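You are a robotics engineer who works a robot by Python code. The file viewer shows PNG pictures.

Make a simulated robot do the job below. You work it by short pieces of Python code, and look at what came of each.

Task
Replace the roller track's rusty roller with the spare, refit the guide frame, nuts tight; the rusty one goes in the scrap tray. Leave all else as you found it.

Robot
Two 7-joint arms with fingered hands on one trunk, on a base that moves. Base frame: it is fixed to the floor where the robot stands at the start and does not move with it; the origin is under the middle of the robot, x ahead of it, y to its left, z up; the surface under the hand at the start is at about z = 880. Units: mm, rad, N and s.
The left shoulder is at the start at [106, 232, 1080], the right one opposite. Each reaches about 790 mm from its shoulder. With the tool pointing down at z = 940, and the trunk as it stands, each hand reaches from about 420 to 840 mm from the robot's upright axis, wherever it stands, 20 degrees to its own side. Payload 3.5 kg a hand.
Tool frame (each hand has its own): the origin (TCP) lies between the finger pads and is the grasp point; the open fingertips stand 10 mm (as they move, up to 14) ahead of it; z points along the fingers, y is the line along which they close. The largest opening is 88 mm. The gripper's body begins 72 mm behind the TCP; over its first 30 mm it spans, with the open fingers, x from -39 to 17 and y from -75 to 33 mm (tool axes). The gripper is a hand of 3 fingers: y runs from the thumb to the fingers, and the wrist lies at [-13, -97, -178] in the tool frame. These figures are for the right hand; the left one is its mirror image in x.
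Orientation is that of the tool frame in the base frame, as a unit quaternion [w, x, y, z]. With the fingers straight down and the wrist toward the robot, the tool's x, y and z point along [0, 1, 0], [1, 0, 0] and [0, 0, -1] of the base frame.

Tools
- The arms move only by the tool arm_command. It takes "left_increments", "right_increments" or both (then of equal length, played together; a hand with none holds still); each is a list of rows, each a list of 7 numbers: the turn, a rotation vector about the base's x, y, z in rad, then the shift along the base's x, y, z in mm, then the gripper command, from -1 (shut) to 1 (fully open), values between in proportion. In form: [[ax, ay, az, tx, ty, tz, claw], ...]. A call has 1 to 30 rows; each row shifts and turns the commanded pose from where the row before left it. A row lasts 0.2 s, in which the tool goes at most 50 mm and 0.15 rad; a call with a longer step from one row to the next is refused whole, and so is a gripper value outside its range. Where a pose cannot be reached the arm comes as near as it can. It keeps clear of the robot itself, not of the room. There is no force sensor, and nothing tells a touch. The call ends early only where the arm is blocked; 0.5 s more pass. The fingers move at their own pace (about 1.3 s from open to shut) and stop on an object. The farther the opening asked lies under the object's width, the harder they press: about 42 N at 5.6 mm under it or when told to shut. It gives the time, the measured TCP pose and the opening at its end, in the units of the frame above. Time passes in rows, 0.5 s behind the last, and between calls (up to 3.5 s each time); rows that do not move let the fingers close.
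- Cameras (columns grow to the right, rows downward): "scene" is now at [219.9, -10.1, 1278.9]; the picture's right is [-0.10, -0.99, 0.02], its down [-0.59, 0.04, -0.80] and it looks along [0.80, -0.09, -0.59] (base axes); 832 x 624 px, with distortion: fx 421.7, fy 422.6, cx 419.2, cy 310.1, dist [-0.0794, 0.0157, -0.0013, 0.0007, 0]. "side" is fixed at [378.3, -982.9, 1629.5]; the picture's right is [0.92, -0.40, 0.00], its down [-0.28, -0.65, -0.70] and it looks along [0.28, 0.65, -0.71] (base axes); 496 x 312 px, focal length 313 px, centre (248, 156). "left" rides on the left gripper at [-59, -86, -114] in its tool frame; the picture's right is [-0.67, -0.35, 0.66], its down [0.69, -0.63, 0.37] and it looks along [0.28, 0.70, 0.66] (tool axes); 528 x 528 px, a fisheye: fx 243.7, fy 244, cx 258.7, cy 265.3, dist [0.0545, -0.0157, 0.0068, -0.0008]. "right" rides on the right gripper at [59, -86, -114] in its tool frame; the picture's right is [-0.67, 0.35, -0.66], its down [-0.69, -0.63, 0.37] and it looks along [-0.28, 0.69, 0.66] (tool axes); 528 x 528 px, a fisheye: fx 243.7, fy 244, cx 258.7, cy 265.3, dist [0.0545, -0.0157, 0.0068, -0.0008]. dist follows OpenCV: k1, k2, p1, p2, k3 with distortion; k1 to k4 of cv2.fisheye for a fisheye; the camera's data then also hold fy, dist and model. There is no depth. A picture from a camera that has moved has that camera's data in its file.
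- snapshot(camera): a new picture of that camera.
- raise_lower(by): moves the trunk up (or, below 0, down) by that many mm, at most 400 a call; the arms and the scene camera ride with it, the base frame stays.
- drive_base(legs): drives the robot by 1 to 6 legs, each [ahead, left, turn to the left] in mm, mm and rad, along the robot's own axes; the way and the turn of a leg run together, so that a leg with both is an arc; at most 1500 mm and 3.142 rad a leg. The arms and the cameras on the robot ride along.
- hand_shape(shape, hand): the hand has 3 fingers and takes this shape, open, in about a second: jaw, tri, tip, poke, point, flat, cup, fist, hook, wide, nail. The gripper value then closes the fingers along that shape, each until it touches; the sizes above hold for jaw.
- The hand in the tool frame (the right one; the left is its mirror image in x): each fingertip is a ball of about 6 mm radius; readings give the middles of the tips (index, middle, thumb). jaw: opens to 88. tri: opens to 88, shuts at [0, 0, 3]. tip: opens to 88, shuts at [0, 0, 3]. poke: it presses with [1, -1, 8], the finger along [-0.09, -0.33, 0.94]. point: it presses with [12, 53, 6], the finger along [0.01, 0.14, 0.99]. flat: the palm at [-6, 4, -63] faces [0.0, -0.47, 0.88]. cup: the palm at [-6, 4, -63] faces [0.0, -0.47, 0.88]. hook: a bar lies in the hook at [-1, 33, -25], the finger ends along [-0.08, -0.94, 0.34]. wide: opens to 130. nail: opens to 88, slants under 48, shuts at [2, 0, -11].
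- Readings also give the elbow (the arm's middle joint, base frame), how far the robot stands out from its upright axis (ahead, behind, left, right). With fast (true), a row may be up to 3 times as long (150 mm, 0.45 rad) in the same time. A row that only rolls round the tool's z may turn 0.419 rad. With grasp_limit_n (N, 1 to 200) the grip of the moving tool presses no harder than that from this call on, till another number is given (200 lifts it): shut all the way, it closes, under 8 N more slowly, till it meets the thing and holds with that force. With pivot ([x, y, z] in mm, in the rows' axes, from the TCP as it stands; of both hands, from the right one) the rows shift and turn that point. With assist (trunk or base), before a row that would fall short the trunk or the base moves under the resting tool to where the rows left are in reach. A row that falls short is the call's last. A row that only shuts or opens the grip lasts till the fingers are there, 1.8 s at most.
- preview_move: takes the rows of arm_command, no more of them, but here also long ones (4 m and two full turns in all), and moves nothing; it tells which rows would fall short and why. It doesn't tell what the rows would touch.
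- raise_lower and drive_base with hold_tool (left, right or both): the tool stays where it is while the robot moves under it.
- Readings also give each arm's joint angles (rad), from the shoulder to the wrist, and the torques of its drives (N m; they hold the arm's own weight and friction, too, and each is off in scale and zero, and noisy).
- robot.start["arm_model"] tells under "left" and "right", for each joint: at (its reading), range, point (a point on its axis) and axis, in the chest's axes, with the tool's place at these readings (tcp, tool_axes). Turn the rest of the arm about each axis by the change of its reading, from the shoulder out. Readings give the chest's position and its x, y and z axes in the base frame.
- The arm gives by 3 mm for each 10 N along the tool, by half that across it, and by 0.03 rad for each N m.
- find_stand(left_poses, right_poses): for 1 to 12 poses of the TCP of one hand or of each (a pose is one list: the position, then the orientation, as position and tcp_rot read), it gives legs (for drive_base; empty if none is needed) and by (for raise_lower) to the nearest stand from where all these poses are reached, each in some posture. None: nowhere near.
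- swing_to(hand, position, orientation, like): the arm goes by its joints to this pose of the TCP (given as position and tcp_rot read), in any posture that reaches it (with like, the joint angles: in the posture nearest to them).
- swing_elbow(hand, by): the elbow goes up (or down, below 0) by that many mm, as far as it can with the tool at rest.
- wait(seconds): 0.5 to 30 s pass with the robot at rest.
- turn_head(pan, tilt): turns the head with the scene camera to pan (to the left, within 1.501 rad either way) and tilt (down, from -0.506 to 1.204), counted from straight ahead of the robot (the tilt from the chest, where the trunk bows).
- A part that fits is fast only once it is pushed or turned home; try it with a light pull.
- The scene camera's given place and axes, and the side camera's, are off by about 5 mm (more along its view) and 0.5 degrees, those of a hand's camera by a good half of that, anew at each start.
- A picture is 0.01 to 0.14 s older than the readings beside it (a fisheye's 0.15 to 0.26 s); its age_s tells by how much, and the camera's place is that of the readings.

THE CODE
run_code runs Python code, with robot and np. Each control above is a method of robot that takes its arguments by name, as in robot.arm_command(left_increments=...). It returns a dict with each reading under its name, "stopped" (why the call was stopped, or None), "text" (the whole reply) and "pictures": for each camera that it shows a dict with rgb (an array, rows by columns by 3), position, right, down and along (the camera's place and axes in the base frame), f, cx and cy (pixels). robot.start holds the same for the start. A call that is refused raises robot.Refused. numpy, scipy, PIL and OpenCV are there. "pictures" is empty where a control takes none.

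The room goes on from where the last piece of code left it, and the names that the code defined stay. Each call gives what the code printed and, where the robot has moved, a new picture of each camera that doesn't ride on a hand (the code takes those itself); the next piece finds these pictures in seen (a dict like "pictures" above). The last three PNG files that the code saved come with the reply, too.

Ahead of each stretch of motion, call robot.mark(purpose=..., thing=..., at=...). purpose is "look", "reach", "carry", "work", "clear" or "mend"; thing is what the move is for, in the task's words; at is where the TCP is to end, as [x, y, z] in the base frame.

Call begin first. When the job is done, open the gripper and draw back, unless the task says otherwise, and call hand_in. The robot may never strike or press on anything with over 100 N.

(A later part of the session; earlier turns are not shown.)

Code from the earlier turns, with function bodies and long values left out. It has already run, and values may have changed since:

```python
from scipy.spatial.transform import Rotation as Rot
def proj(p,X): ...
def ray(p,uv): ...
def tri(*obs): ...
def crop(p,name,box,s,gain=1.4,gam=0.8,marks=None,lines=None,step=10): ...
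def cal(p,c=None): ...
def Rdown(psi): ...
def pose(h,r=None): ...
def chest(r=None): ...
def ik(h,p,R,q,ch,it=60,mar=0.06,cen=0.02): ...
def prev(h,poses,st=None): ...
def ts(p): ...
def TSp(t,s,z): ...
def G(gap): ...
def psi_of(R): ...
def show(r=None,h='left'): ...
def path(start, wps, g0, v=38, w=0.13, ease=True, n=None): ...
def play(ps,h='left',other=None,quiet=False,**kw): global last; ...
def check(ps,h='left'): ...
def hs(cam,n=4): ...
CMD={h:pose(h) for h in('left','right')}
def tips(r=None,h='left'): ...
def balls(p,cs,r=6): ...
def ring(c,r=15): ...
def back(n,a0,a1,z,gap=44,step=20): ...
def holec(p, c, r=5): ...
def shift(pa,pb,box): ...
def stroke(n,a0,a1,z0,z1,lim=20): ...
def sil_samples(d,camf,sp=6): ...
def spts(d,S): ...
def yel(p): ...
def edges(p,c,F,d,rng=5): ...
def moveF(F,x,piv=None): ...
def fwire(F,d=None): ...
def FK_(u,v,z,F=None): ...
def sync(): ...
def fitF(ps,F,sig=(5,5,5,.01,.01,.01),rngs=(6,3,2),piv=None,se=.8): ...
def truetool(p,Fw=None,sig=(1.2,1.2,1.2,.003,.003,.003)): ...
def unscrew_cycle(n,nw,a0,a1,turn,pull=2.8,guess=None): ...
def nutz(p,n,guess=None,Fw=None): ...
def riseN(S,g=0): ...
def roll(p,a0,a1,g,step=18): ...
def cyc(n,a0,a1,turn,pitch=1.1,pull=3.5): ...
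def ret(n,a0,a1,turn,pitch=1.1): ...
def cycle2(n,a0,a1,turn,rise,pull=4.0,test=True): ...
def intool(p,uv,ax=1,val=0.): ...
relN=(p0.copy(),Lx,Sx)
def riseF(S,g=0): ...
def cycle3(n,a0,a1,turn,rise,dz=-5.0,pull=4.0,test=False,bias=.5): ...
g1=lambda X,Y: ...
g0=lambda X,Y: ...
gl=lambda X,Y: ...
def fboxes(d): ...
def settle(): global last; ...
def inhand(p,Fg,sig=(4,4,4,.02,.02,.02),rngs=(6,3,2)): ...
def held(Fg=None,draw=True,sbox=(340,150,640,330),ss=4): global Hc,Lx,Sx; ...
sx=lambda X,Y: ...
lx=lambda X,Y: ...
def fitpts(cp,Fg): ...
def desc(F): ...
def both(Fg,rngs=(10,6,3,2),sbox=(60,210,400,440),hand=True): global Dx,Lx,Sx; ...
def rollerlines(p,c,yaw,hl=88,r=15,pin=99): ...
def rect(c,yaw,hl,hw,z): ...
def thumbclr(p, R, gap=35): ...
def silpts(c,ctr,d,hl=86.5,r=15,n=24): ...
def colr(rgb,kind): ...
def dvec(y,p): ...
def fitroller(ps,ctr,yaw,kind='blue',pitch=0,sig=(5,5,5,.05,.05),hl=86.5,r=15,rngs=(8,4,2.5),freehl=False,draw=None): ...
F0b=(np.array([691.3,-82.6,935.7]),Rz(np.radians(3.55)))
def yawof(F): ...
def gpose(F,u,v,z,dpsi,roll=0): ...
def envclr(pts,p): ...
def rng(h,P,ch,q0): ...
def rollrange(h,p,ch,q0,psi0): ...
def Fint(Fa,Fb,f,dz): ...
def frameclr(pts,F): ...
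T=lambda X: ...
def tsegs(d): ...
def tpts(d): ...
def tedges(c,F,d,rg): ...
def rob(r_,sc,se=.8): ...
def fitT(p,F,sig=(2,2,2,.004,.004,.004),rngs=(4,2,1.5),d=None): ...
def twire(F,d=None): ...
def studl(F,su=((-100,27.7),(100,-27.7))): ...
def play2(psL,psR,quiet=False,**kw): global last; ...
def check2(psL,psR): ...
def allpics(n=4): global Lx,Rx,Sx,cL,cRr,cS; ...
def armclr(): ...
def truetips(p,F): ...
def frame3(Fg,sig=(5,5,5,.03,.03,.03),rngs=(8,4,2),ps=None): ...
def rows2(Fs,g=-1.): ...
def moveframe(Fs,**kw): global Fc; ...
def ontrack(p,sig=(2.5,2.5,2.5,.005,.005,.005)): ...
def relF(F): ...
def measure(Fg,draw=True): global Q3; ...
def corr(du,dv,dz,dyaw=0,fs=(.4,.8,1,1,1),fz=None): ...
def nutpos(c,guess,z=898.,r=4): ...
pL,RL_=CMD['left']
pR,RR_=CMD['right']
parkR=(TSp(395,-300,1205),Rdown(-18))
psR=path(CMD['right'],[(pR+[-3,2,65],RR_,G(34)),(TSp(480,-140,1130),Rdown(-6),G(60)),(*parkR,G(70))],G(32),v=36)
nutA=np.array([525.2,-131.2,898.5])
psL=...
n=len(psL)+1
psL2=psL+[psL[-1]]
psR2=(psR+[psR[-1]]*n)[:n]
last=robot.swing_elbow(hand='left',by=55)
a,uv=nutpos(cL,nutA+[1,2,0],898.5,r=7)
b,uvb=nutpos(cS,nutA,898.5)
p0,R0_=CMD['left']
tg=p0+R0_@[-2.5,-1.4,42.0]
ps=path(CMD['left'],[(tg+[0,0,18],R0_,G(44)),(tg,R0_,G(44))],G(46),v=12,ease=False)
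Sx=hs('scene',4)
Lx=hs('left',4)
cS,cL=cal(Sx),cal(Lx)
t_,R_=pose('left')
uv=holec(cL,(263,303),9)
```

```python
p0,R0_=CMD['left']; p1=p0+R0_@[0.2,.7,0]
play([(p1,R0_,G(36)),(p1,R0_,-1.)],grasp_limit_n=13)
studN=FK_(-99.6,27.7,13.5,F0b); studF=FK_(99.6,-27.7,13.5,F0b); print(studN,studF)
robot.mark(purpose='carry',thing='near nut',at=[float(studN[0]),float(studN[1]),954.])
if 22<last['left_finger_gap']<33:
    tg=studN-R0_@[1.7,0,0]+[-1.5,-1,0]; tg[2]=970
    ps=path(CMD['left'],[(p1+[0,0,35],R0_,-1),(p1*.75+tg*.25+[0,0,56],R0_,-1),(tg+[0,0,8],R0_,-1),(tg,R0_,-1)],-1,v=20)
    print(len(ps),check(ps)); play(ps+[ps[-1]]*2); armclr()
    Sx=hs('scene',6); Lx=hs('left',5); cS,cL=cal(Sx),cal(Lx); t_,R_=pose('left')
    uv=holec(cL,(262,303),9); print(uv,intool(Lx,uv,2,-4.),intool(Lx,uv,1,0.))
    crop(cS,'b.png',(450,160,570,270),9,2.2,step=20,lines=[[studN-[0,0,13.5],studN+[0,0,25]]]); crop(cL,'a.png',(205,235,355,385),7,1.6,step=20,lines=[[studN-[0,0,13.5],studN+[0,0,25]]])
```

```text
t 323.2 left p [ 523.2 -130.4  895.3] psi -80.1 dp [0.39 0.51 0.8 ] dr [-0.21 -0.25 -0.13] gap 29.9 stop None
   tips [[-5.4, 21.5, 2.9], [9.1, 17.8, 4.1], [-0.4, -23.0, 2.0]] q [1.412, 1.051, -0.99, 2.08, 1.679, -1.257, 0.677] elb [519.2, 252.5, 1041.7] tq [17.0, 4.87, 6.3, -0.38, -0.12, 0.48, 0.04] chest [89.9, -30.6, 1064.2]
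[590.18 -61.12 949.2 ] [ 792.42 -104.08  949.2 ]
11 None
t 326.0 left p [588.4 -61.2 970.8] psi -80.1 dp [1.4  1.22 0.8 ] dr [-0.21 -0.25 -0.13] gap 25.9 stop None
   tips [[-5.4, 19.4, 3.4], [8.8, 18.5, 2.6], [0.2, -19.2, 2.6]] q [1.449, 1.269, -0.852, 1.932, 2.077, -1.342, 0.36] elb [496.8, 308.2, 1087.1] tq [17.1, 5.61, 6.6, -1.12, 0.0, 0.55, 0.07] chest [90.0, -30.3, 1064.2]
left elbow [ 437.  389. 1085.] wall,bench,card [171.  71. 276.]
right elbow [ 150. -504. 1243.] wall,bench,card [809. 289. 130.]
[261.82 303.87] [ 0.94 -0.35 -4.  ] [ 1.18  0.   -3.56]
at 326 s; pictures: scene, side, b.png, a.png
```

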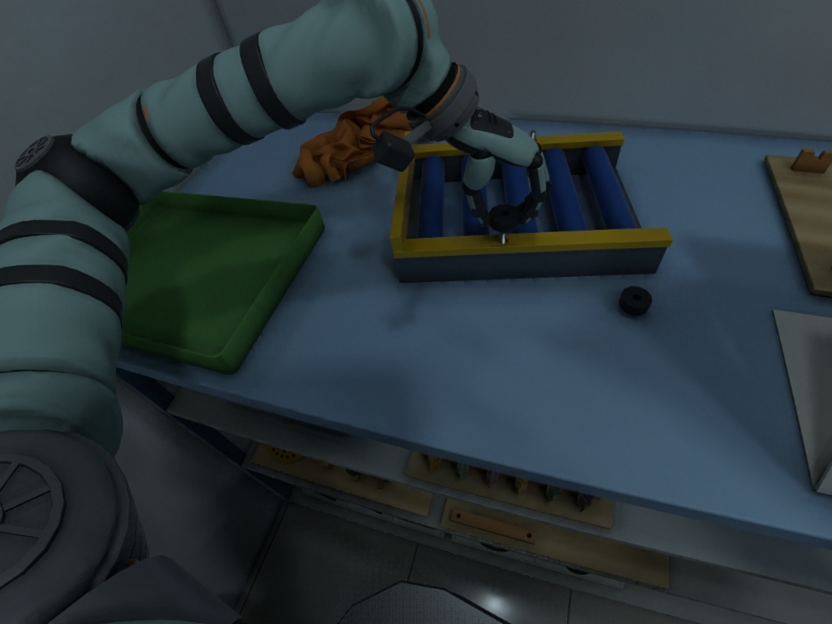

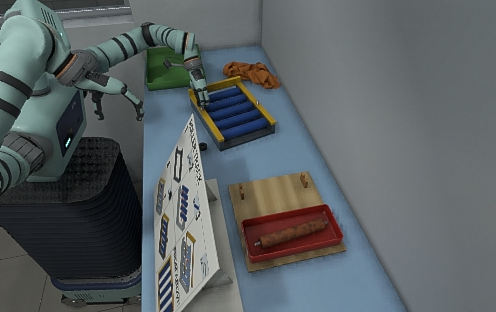

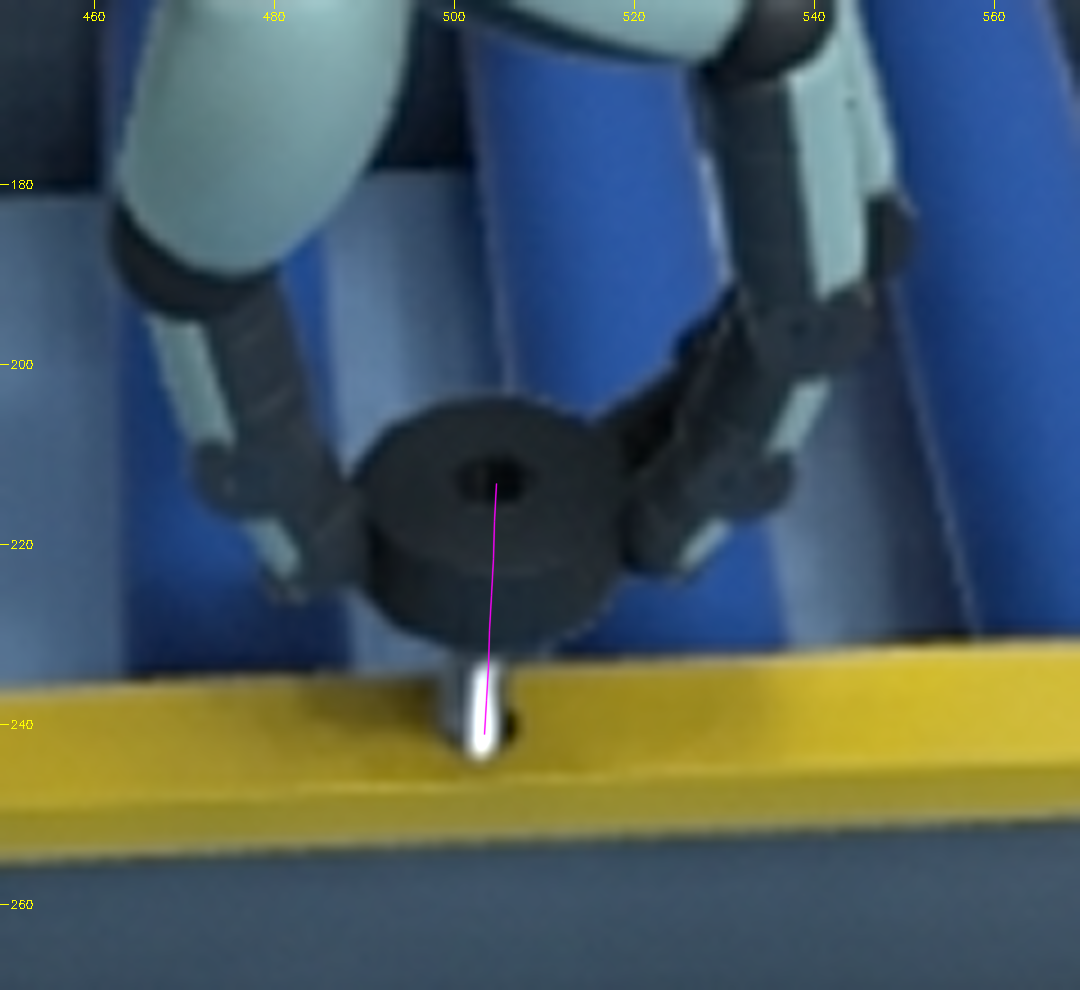

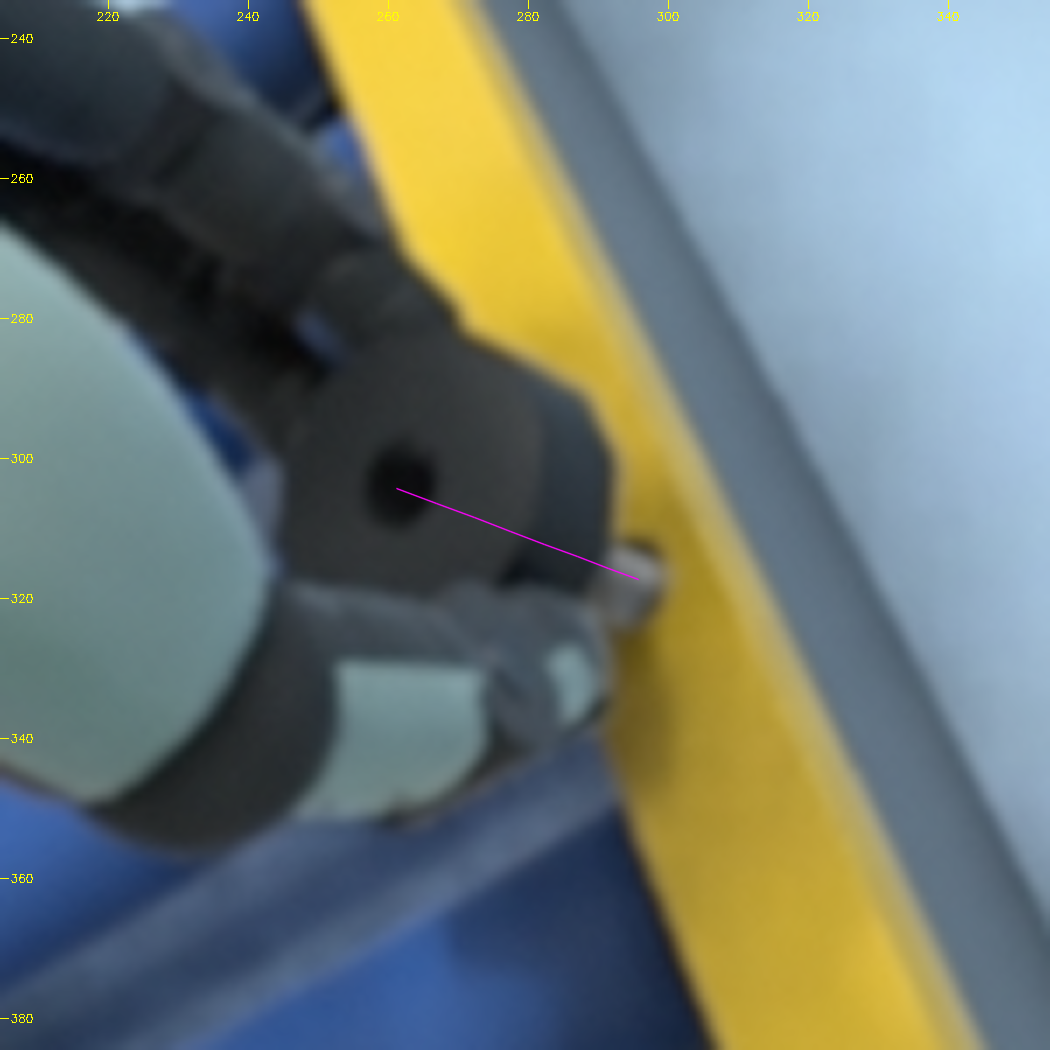

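```python
Sref=Sx; FSref,i=fitF([Sref],F0b,sig=(2,2,1,.003,.003,.004),rngs=(4,2,1.5)); print(relF(FSref),i['n'],i['med'])
def nutz(S,su,zg,boxes=((385,232,440,290),(600,222,680,280)),r=4):
    # height of the nut's top over the rail, and its sideways miss, from the scene camera
    s=np.mean([shift(Sref,S,b) for b in boxes],0); c=cal(Sref); A=FK_(su[0],su[1],0,FSref); d=FSref[1][:,2]
    uv=holec(S,proj(c,A+d*zg)[0]+s,r)-s; e=ray(c,uv); n=np.cross(d,e); n/=np.linalg.norm(n)
    k=np.linalg.lstsq(np.c_[d,-e],c['position']-A,rcond=None)[0]
    return k[0],(c['position']-A)@n
suN=(-99.8,28.8); suF=(99.4,-26.6)
print(nutz(Sx,suN,39))
p0,R0_=CMD['left']; d_=np.array([.2,.6,0])
play([(p0+d_+[0,0,-z],R0_,-1) for z in(2,5,8,10.5,12.5,12.5)])
Sx=hs('scene',4); Lx=hs('left',2); z_,m_=nutz(Sx,suN,26.5); uv=holec(Lx,(262,304),9); print(z_,m_,uv)
if z_<28 and np.abs(uv-[261.8,303.9]).max()<1.5:
    play([(p0+d_+[0,0,-z],R0_,-1) for z in(14.5,16.5,18,18)])
    Sx=hs('scene',4); Lx=hs('left',3); z_,m_=nutz(Sx,suN,22.5); uv=holec(Lx,(262,304),9); print(z_,m_,uv)
crop(cal(Sx),'b.png',(450,160,570,270),9,2.2,step=20); crop(cal(Lx),'a.png',(205,235,355,385),7,1.6,step=20)
```

```text
([array([ 2.21,  0.37, -0.13]), array([ 2.21,  0.35, -0.22])], array([ 0.08,  0.  , -0.  ])) [219] 0.12938417244156986
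(np.float64(37.58706555406569), np.float64(-2.3516380496658034))
t 327.3 left p [587.5 -60.3 961.6] psi -80.1 dp [0.3  1.52 4.1 ] dr [-0.19 -0.48 -0.13] gap 26.8 stop None
   tips [[-5.4, 19.4, 3.4], [9.8, 18.7, 2.1], [-1.6, -18.6, 2.4]] q [1.426, 1.267, -0.853, 1.941, 2.051, -1.321, 0.351] elb [498.8, 309.3, 1081.1] tq [12.31, 5.12, 3.6, -1.98, -0.53, -0.54, -0.09] chest [88.4, -30.1, 1066.1]
27.7873213452226 -1.9976584022643722 [261.72 302.64]
t 328.3 left p [588.3 -59.9 954.7] psi -80.0 dp [1.1  1.92 2.7 ] dr [-0.08 -0.35 -0.02] gap 26.2 stop None
   tips [[-5.4, 19.4, 3.4], [9.1, 17.5, 3.4], [0.6, -18.2, 2.4]] q [1.41, 1.265, -0.855, 1.944, 2.033, -1.309, 0.346] elb [498.5, 307.8, 1078.7] tq [13.62, 4.88, 5.37, 0.55, 0.75, 0.61, 0.03] chest [90.3, -29.3, 1064.2]
23.3820256958566 -0.8858147774271138 [260.11 303.57]
at 328 s; pictures: scene, side, b.png, a.png
```

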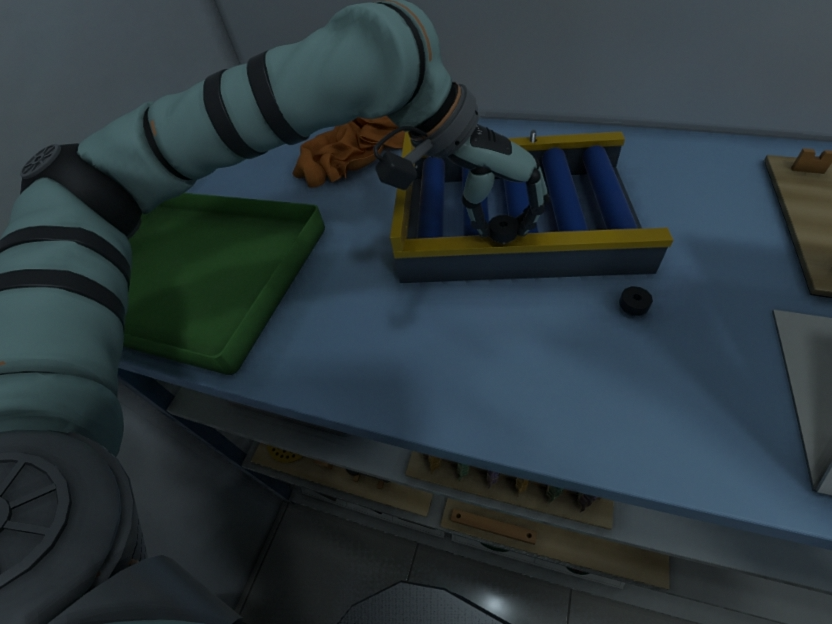

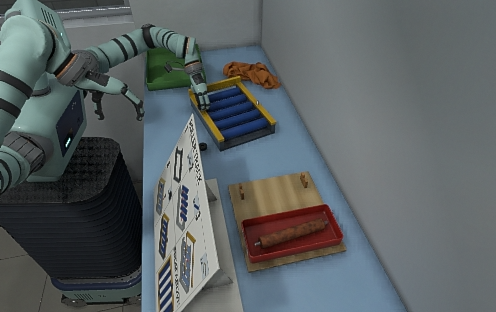

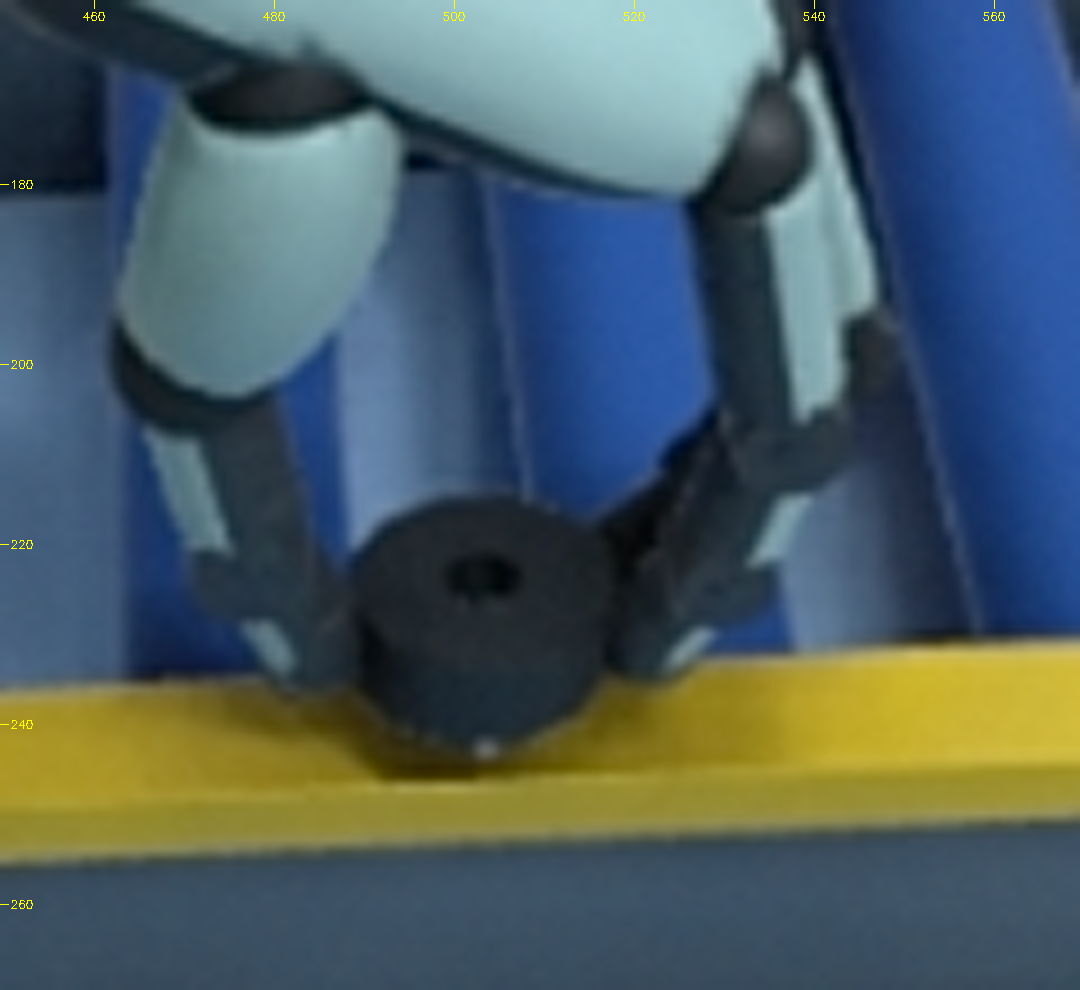

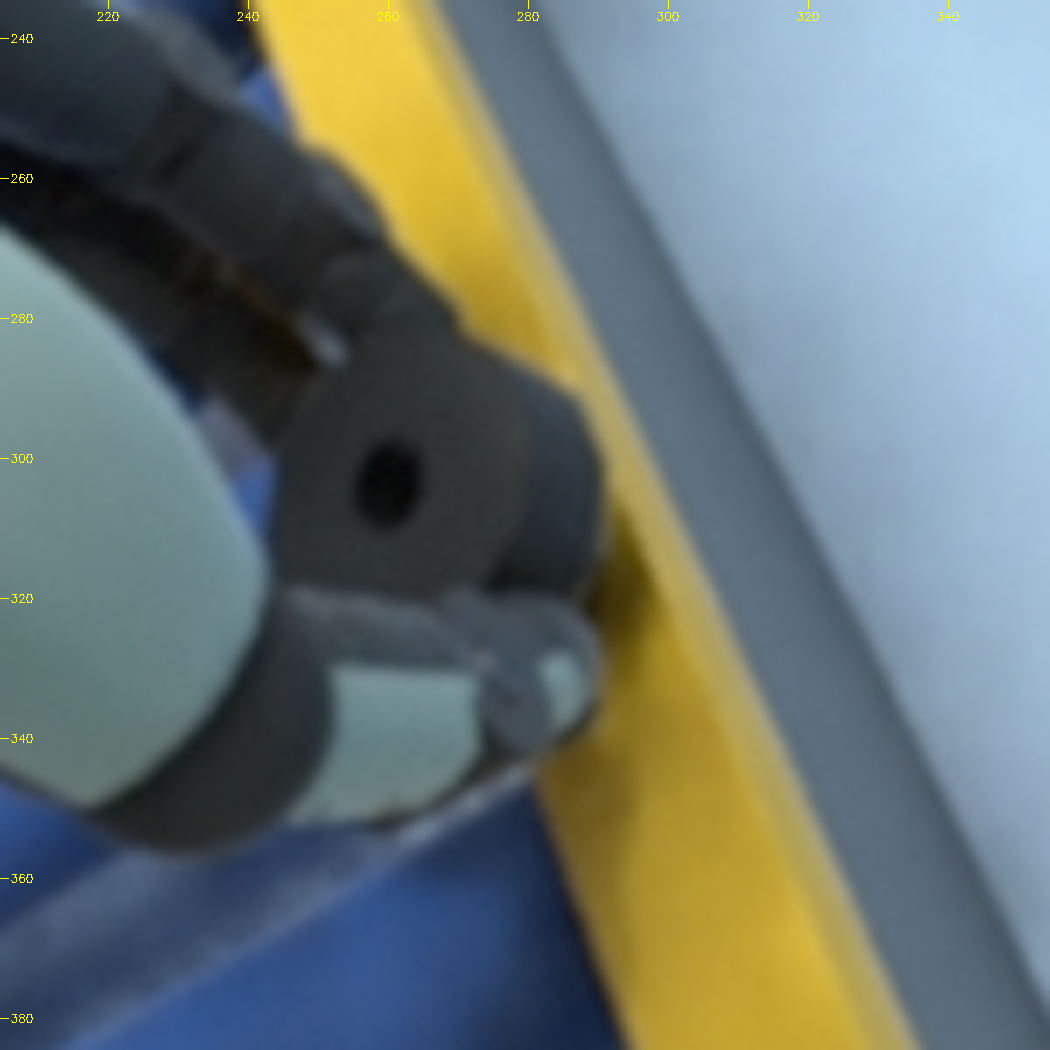

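```python
p0,R0_=CMD['left']; axN=p0+R0_@[1.2,0,0]; print(axN)
def rollrows(ax,a0,a1,g,z0,z1,step=19,off=1.2):
    k=int(np.ceil(abs(a1-a0)/step))+1; wt=np.ones(k); wt[[0,-1]]=0.5; f=np.cumsum(wt)/wt.sum(); o=[]
    for x in f:
        R=Rdown(a0+(a1-a0)*x); o.append((np.array([ax[0],ax[1],z0+(z1-z0)*x])-R@[off,0,0],R,g))
    return o
print(last["left joints allow a turn about the tool's z of"])
for lo,hi in((-150,55),(-160,65),(-140,40)):
    seq=[(axN,Rdown(a)) for a in list(np.linspace(-80,lo,3)[1:])+list(np.linspace(lo,hi,6)[1:])+list(np.linspace(hi,lo,6)[1:])]
    print(lo,hi,prev('left',seq[:8]))
ch=chest(); q=np.array(last['left_joint angles'])
for a in list(range(-80,-161,-20))+list(range(-140,61,20)):
    q,e,pts=ik('left',axN,Rdown(a),q,ch); print(a,q.round(2),round(e),ts(pts[3]),np.round(envclr(pts,axN)))
try: print(check(rollrows(axN,-80,-150,-1,axN[2],axN[2])+rollrows(axN,-150,50,G(44),axN[2],axN[2])))
except Exception as e: print(e)
```

```text
[588.38 -61.61 952.  ]
[1.222, -2.618]
-150 55 ([], '')
-160 65 ([2], 'row 2: joint 5 at its end (1 is at the shoulder); short by 2.0 mm and ')
-140 40 ([], '')
-80 [ 1.41  1.25 -0.86  1.92  2.03 -1.31  0.34] 0 [ 438.  389. 1074.] [171.  64. 281.]
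-100 [ 1.39  1.17 -0.81  1.77  2.3  -1.47 -0.06] 0 [ 449.  373. 1060.] [187.  53. 281.]
-120 [ 1.4   1.05 -0.75  1.61  2.52 -1.76 -0.31] 0 [ 465.  346. 1045.] [214.  38. 281.]
-140 [ 1.47  0.96 -0.81  1.44  2.75 -2.04 -0.51] 0 [ 478.  316. 1049.] [244.  42. 281.]
-160 [ 1.44  0.89 -0.75  1.33  2.8  -2.27 -0.65] 70 [ 483.  300. 1034.] [260.  27. 281.]
-140 [ 1.45  0.94 -0.76  1.44  2.74 -2.09 -0.47] 0 [ 479.  313. 1042.] [247.  35. 281.]
-120 [ 1.36  1.02 -0.69  1.6   2.51 -1.81 -0.27] 0 [ 465.  342. 1035.] [218.  28. 281.]
-100 [ 1.32  1.11 -0.68  1.77  2.27 -1.58  0.  ] 0 [ 452.  367. 1038.] [193.  31. 281.]
-80 [ 1.32  1.19 -0.73  1.92  2.02 -1.42  0.39] 0 [ 441.  384. 1051.] [176.  44. 281.]
-60 [ 1.38  1.24 -0.82  2.04  1.78 -1.41  0.87] 0 [ 439.  389. 1068.] [171.  61. 281.]
-40 [ 1.49  1.23 -0.94  2.12  1.66 -1.57  1.41] 0 [ 445.  379. 1085.] [181.  71. 281.]
-20 [ 1.69  1.2  -1.16  2.14  1.67 -1.76  1.93] 0 [ 455.  357. 1118.] [203.  79. 271.]
0 [ 1.98  1.13 -1.49  2.1   1.79 -1.86  2.39] 0 [ 460.  322. 1169.] [238.  79. 246.]
20 [ 2.25  1.   -1.82  2.    1.99 -1.84  2.73] 0 [ 453.  273. 1224.] [287.  79. 213.]
40 [ 2.45  0.82 -2.09  1.86  2.24 -1.76  2.93] 0 [ 436.  218. 1264.] [342.  79. 182.]
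60 [ 2.62  0.58 -2.4   1.69  2.58 -1.6   2.94] 0 [ 406.  148. 1293.] [358.  79. 161.]
None
at 328 s; pictures: scene, side
```

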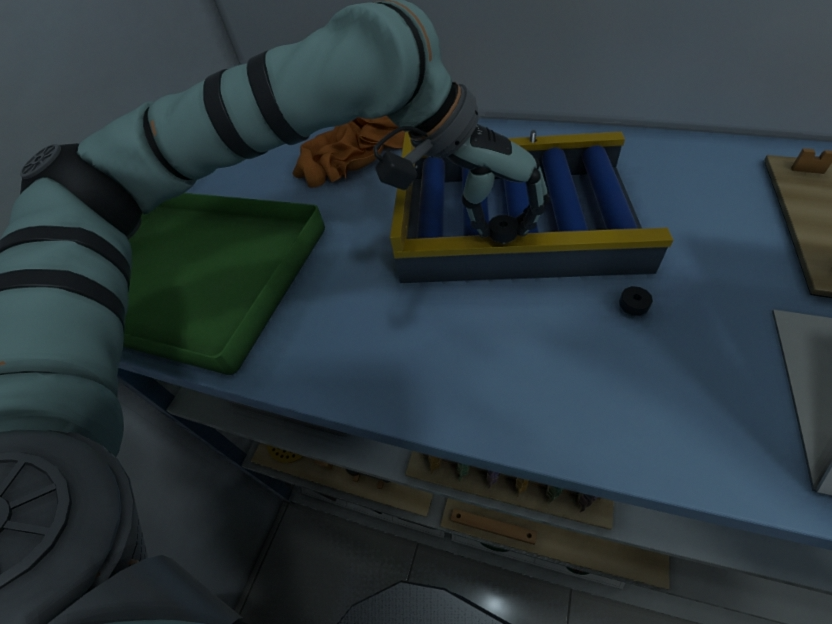

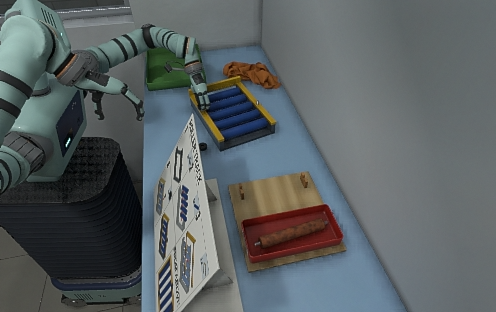

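```python
robot.mark(purpose='work',thing='near nut',at=[float(axN[0]),float(axN[1]),950.])
z0=axN[2]
try:
    play(rollrows(axN,-80,-140,-1.,z0,z0-.2,step=15)+[rollrows(axN,-80,-140,-1.,z0,z0-.2)[-1]]); OFF=1.2
except robot.Refused as e:
    print('refused',e); OFF=0
    play(rollrows(axN,-80,-140,-1.,z0,z0-.2,step=15,off=0))
armclr(); Sx=hs('scene',4); Lx=hs('left',3); print(nutz(Sx,suN,23),holec(Lx,(262,304),9))
crop(cal(Sx),'b.png',(450,160,570,270),9,2.2,step=20); crop(cal(Lx),'a.png',(205,235,355,385),7,1.6,step=20)
```

```text
t 329.9 left p [589.5 -60.4 953.6] psi -139.9 dp [1.89 0.29 1.8 ] dr [-0.3  -0.11  0.1 ] gap 27.2 stop None
   tips [[-4.9, 17.9, 3.5], [9.3, 16.9, 2.9], [-3.0, -20.2, 1.9]] q [1.496, 0.997, -0.855, 1.468, 2.759, -1.991, -0.546] elb [524.1, 232.5, 1058.4] tq [18.03, 4.54, 4.62, 0.4, 0.36, 0.05, 0.01] chest [90.6, -29.7, 1065.2]
left elbow [ 476.  323. 1060.] wall,bench,card [237.  53. 282.]
right elbow [ 150. -504. 1244.] wall,bench,card [809. 289. 131.]
(np.float64(22.920015887420597), np.float64(-0.1826967650616666)) [260.4  304.55]
at 330 s; pictures: scene, side, b.png, a.png
```

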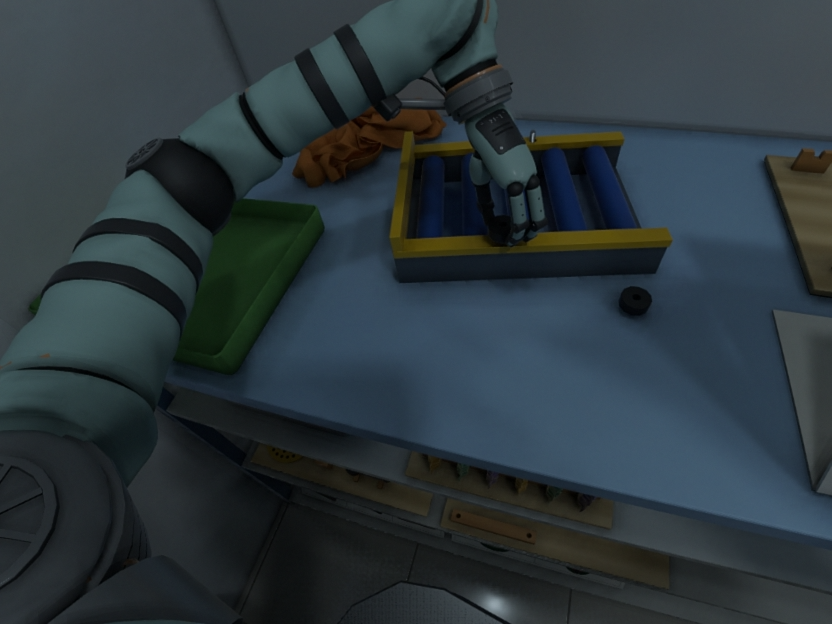

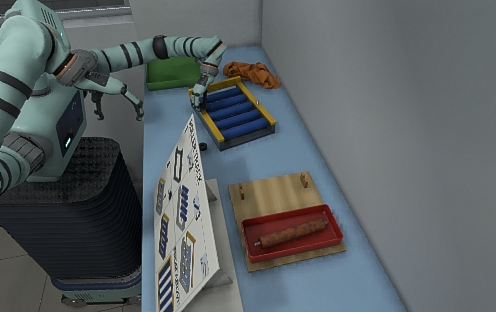

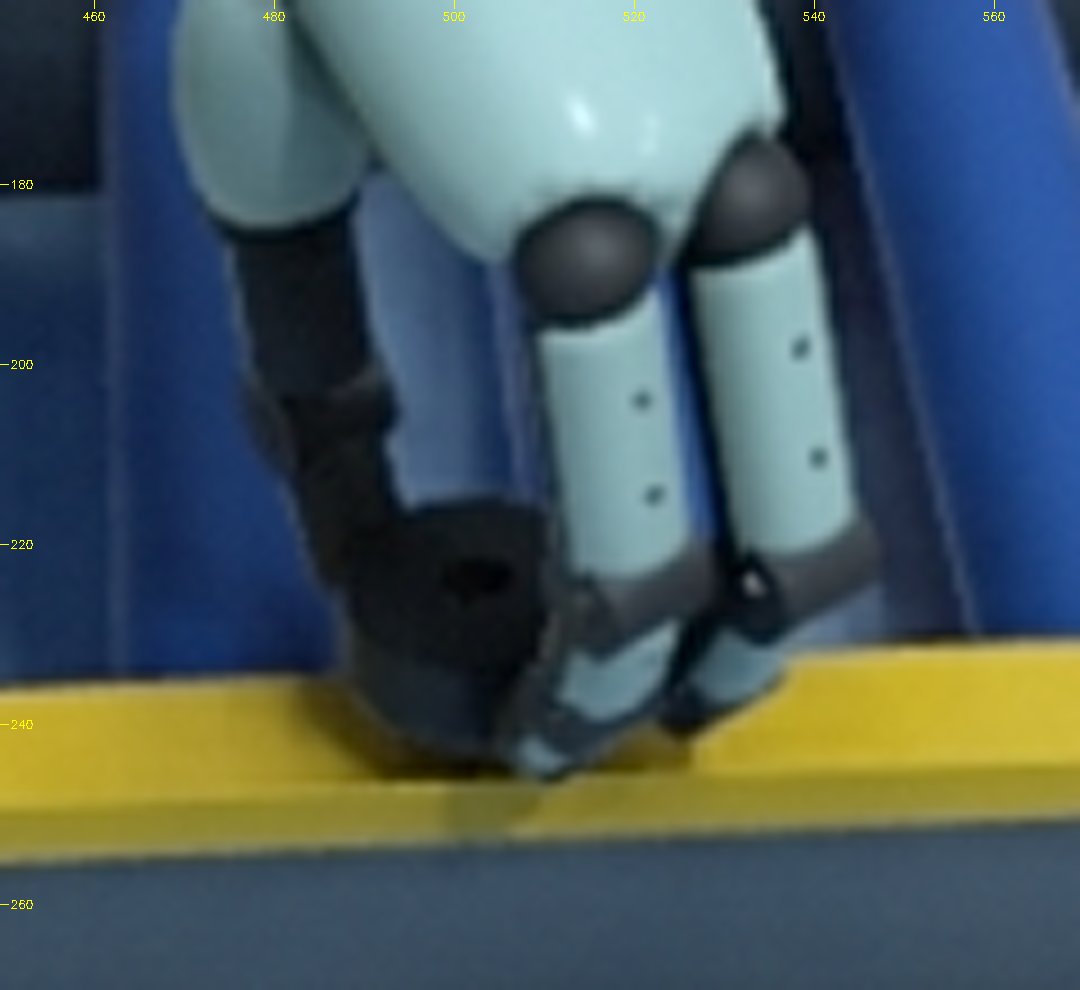

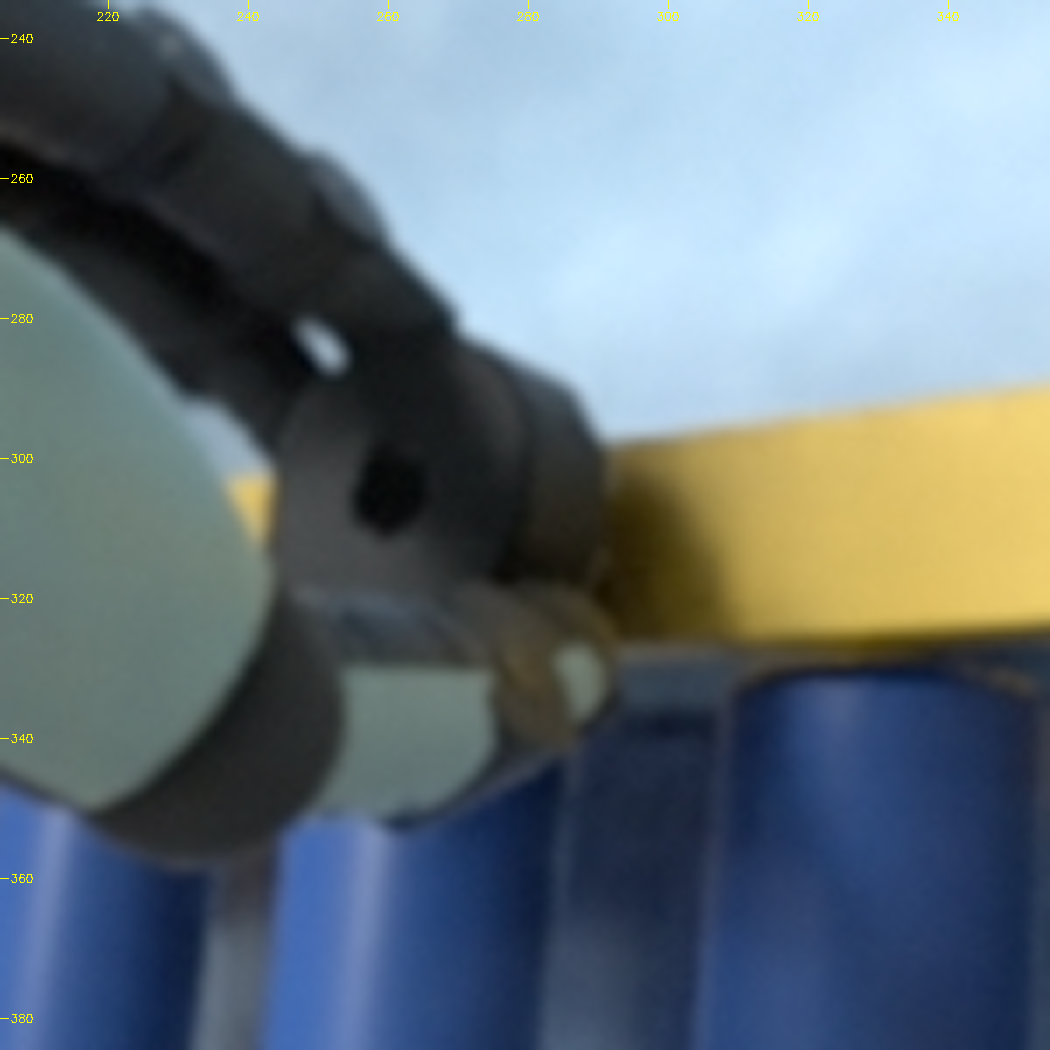

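```python
turnN=60
def windback(ax,a0,z,g=G(44)):
    p,R=CMD['left']; ac=psi_of(R); ac=ac-360 if ac>150 else ac
    rows=rollrows(ax,ac,a0,g,z,z,step=20); play([(np.array([p[0],p[1],z]),R,g)]+rows+[rows[-1]],quiet=True)
    Lx=hs('left',2); uv=holec(Lx,(261,303),9); x=intool(Lx,uv,2,-4.); return uv,x,Lx
def stroke(ax,a0,a1,z,lim=18,step=18):
    rows=rollrows(ax,a0,a1,-1.,z,z-(a0-a1)/360.,step=step); p=rollrows(ax,a0,a1,-1.,z,z)[0][0]; R=Rdown(a0)
    p=np.array([ax[0],ax[1],z])-R@[1.2,0,0]
    play([(p,R,-1.)]+rows,grasp_limit_n=lim,quiet=True)
def stat(tag,su,zg):
    global Sx
    Sx=hs('scene',3); z_,m_=nutz(Sx,su,zg); p,R=pose('left')
    print(tag,'t',last['time_s'],'nut %.2f miss %.1f'%(z_,m_),'dp',(p-CMD['left'][0]).round(1),'dpsi %.2f'%np.degrees(Rot.from_matrix(R@CMD['left'][1].T).as_rotvec()[2]),'tips x',[t[0] for t in last['left_fingertips']],'gap',last['left_finger_gap'],'tq',last['left_joint torques'][4:],'elb',ts(np.array(last['left_elbow'])),last['stopped'])
    return z_
zc=953.2
uv,x,La=windback(axN,35,zc); print(uv,x); show(); armclr()
crop(cal(La),'c.png',(205,235,355,385),6,1.6,step=20)
if abs(x[0]-1.2)<2.5 and abs(x[1])<3:
    stroke(axN,35,-135,zc); turnN+=170; zN=stat(turnN,suN,22.5)
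    Lx=hs('left',3); print(holec(Lx,(262,304),9))
    crop(cal(Sx),'b.png',(450,160,570,270),9,2.2,step=20); crop(cal(Lx),'a.png',(205,235,355,385),6,1.6,step=20)
```

```text
[259.36 303.83] [ 2.12 -0.31 -4.  ]
t 332.8 left p [591.  -62.4 954.5] psi 34.9 dp [1.93 0.19 1.3 ] dr [ 0.31  0.1  -0.13] gap 42.9 stop None
   tips [[-4.6, 27.0, 3.0], [8.7, 28.2, 2.8], [-0.4, -28.1, 2.3]] q [2.232, 0.927, -1.787, 1.906, 2.192, -2.042, 3.016] elb [498.5, 170.5, 1222.6] tq [18.53, 3.92, 5.67, -3.32, -0.32, -0.33, -0.02] chest [90.3, -30.3, 1067.1]
left elbow [ 460.  253. 1222.] wall,bench,card [307.  84. 190.]
right elbow [ 151. -505. 1244.] wall,bench,card [809. 290. 130.]
230 t 336.7 nut 21.86 miss -0.2 dp [ 2.  -0.2  0.4] dpsi -0.18 tips x [-4.8, 9.9, -0.5] gap 23.1 tq [0.49, 1.07, -0.02] elb [ 468.  338. 1084.] None
[260.45 304.86]
at 337 s; pictures: scene, side, c.png, b.png, a.png
```

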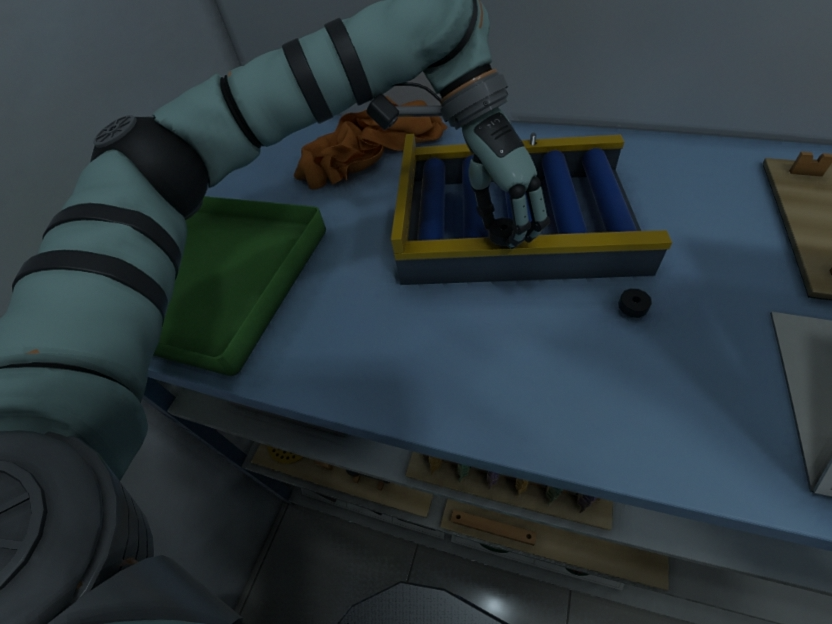

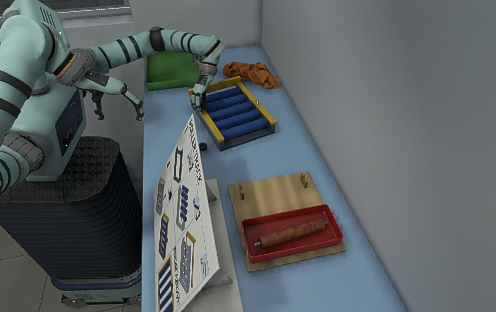

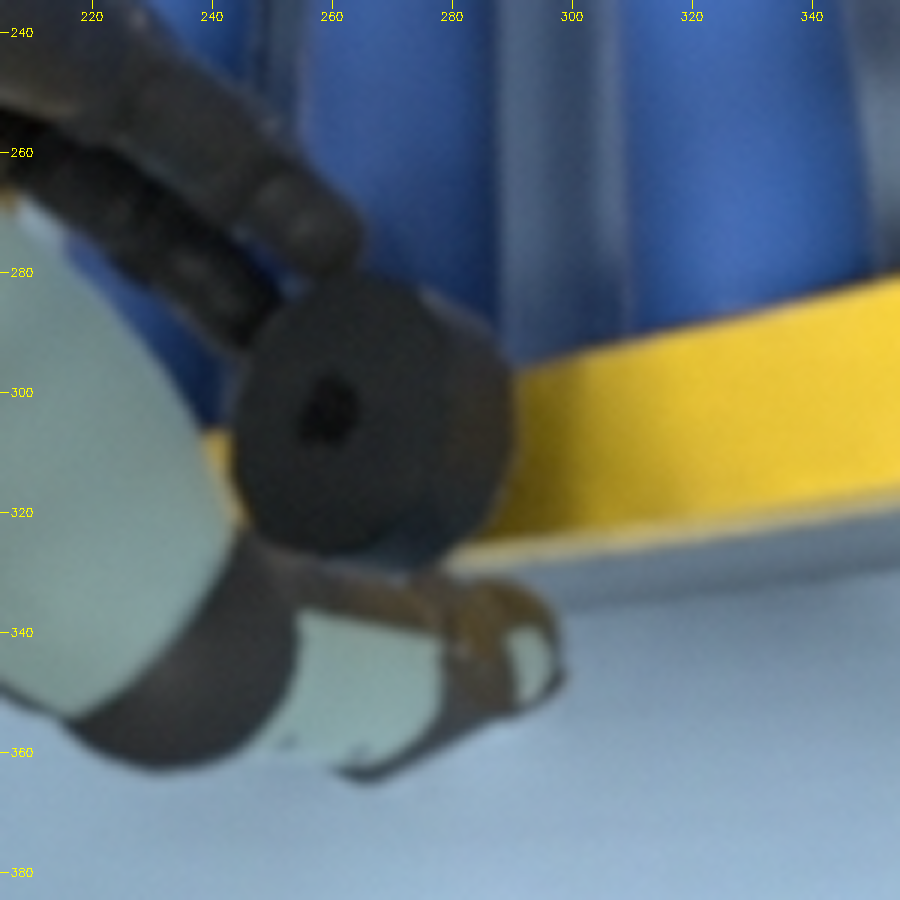

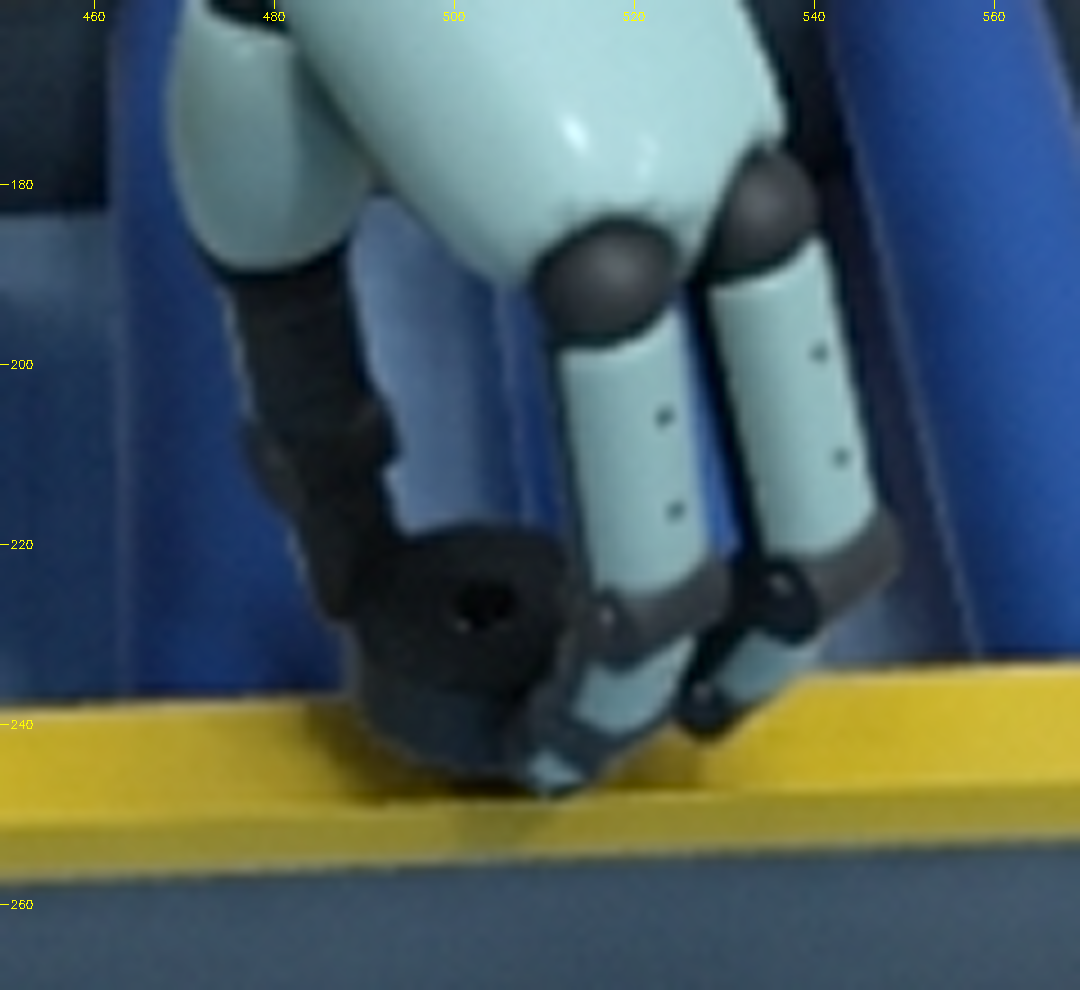

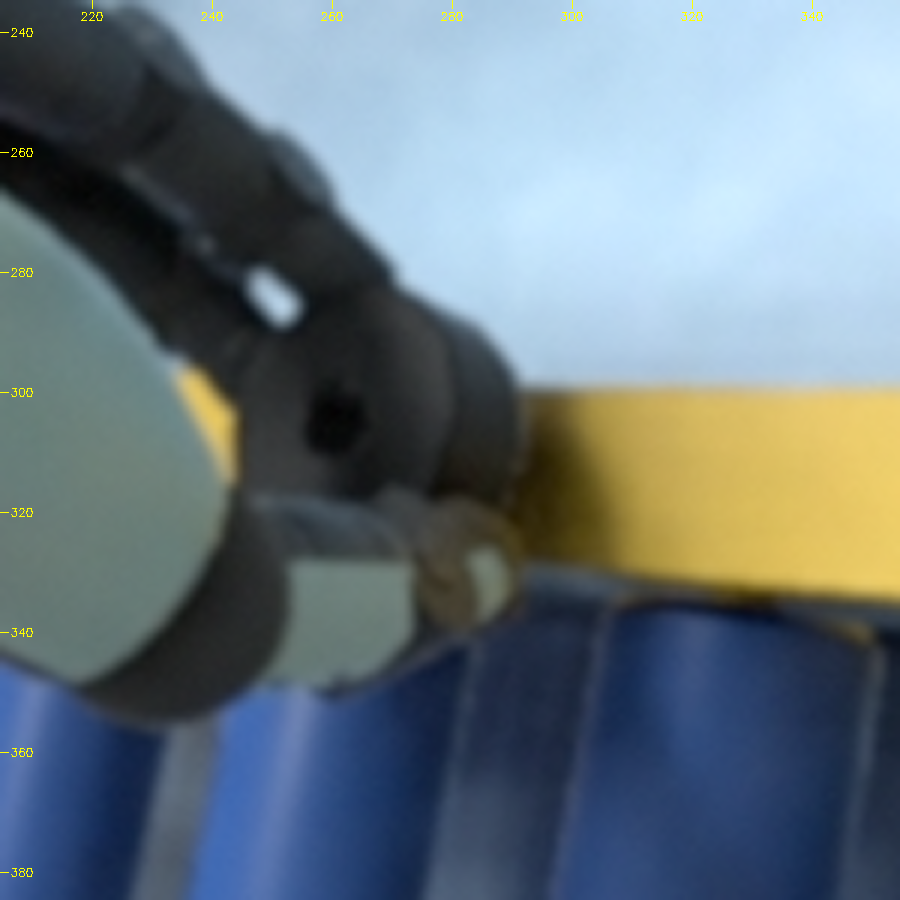

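```python
logN=[(60,22.92),(230,21.86)]
for k in range(6):
    zc=953.2-(turnN-60)/360.
    uv,x,La=windback(axN,30,zc)
    if not(abs(x[0]-1.2)<3 and abs(x[1])<3): print('off',uv,x); break
    stroke(axN,30,-140,zc); turnN+=170; zN=stat((turnN,x[:2].round(1)),suN,22.6-turnN/360); logN.append((turnN,zN))
    if last['stopped'] or zN<18.4 or last['left_elbow'][2]<1015: break
Lx=hs('left',3); print(holec(Lx,(262,304),9))
crop(cal(Sx),'b.png',(450,160,570,270),9,2.2,step=20); crop(cal(Lx),'a.png',(205,235,355,385),6,1.6,step=20)
```

```text
off [257.32 305.02] [ 4.87  2.83 -4.  ]
[257.33 305.01]
at 340 s; pictures: scene, side, b.png, a.png
```

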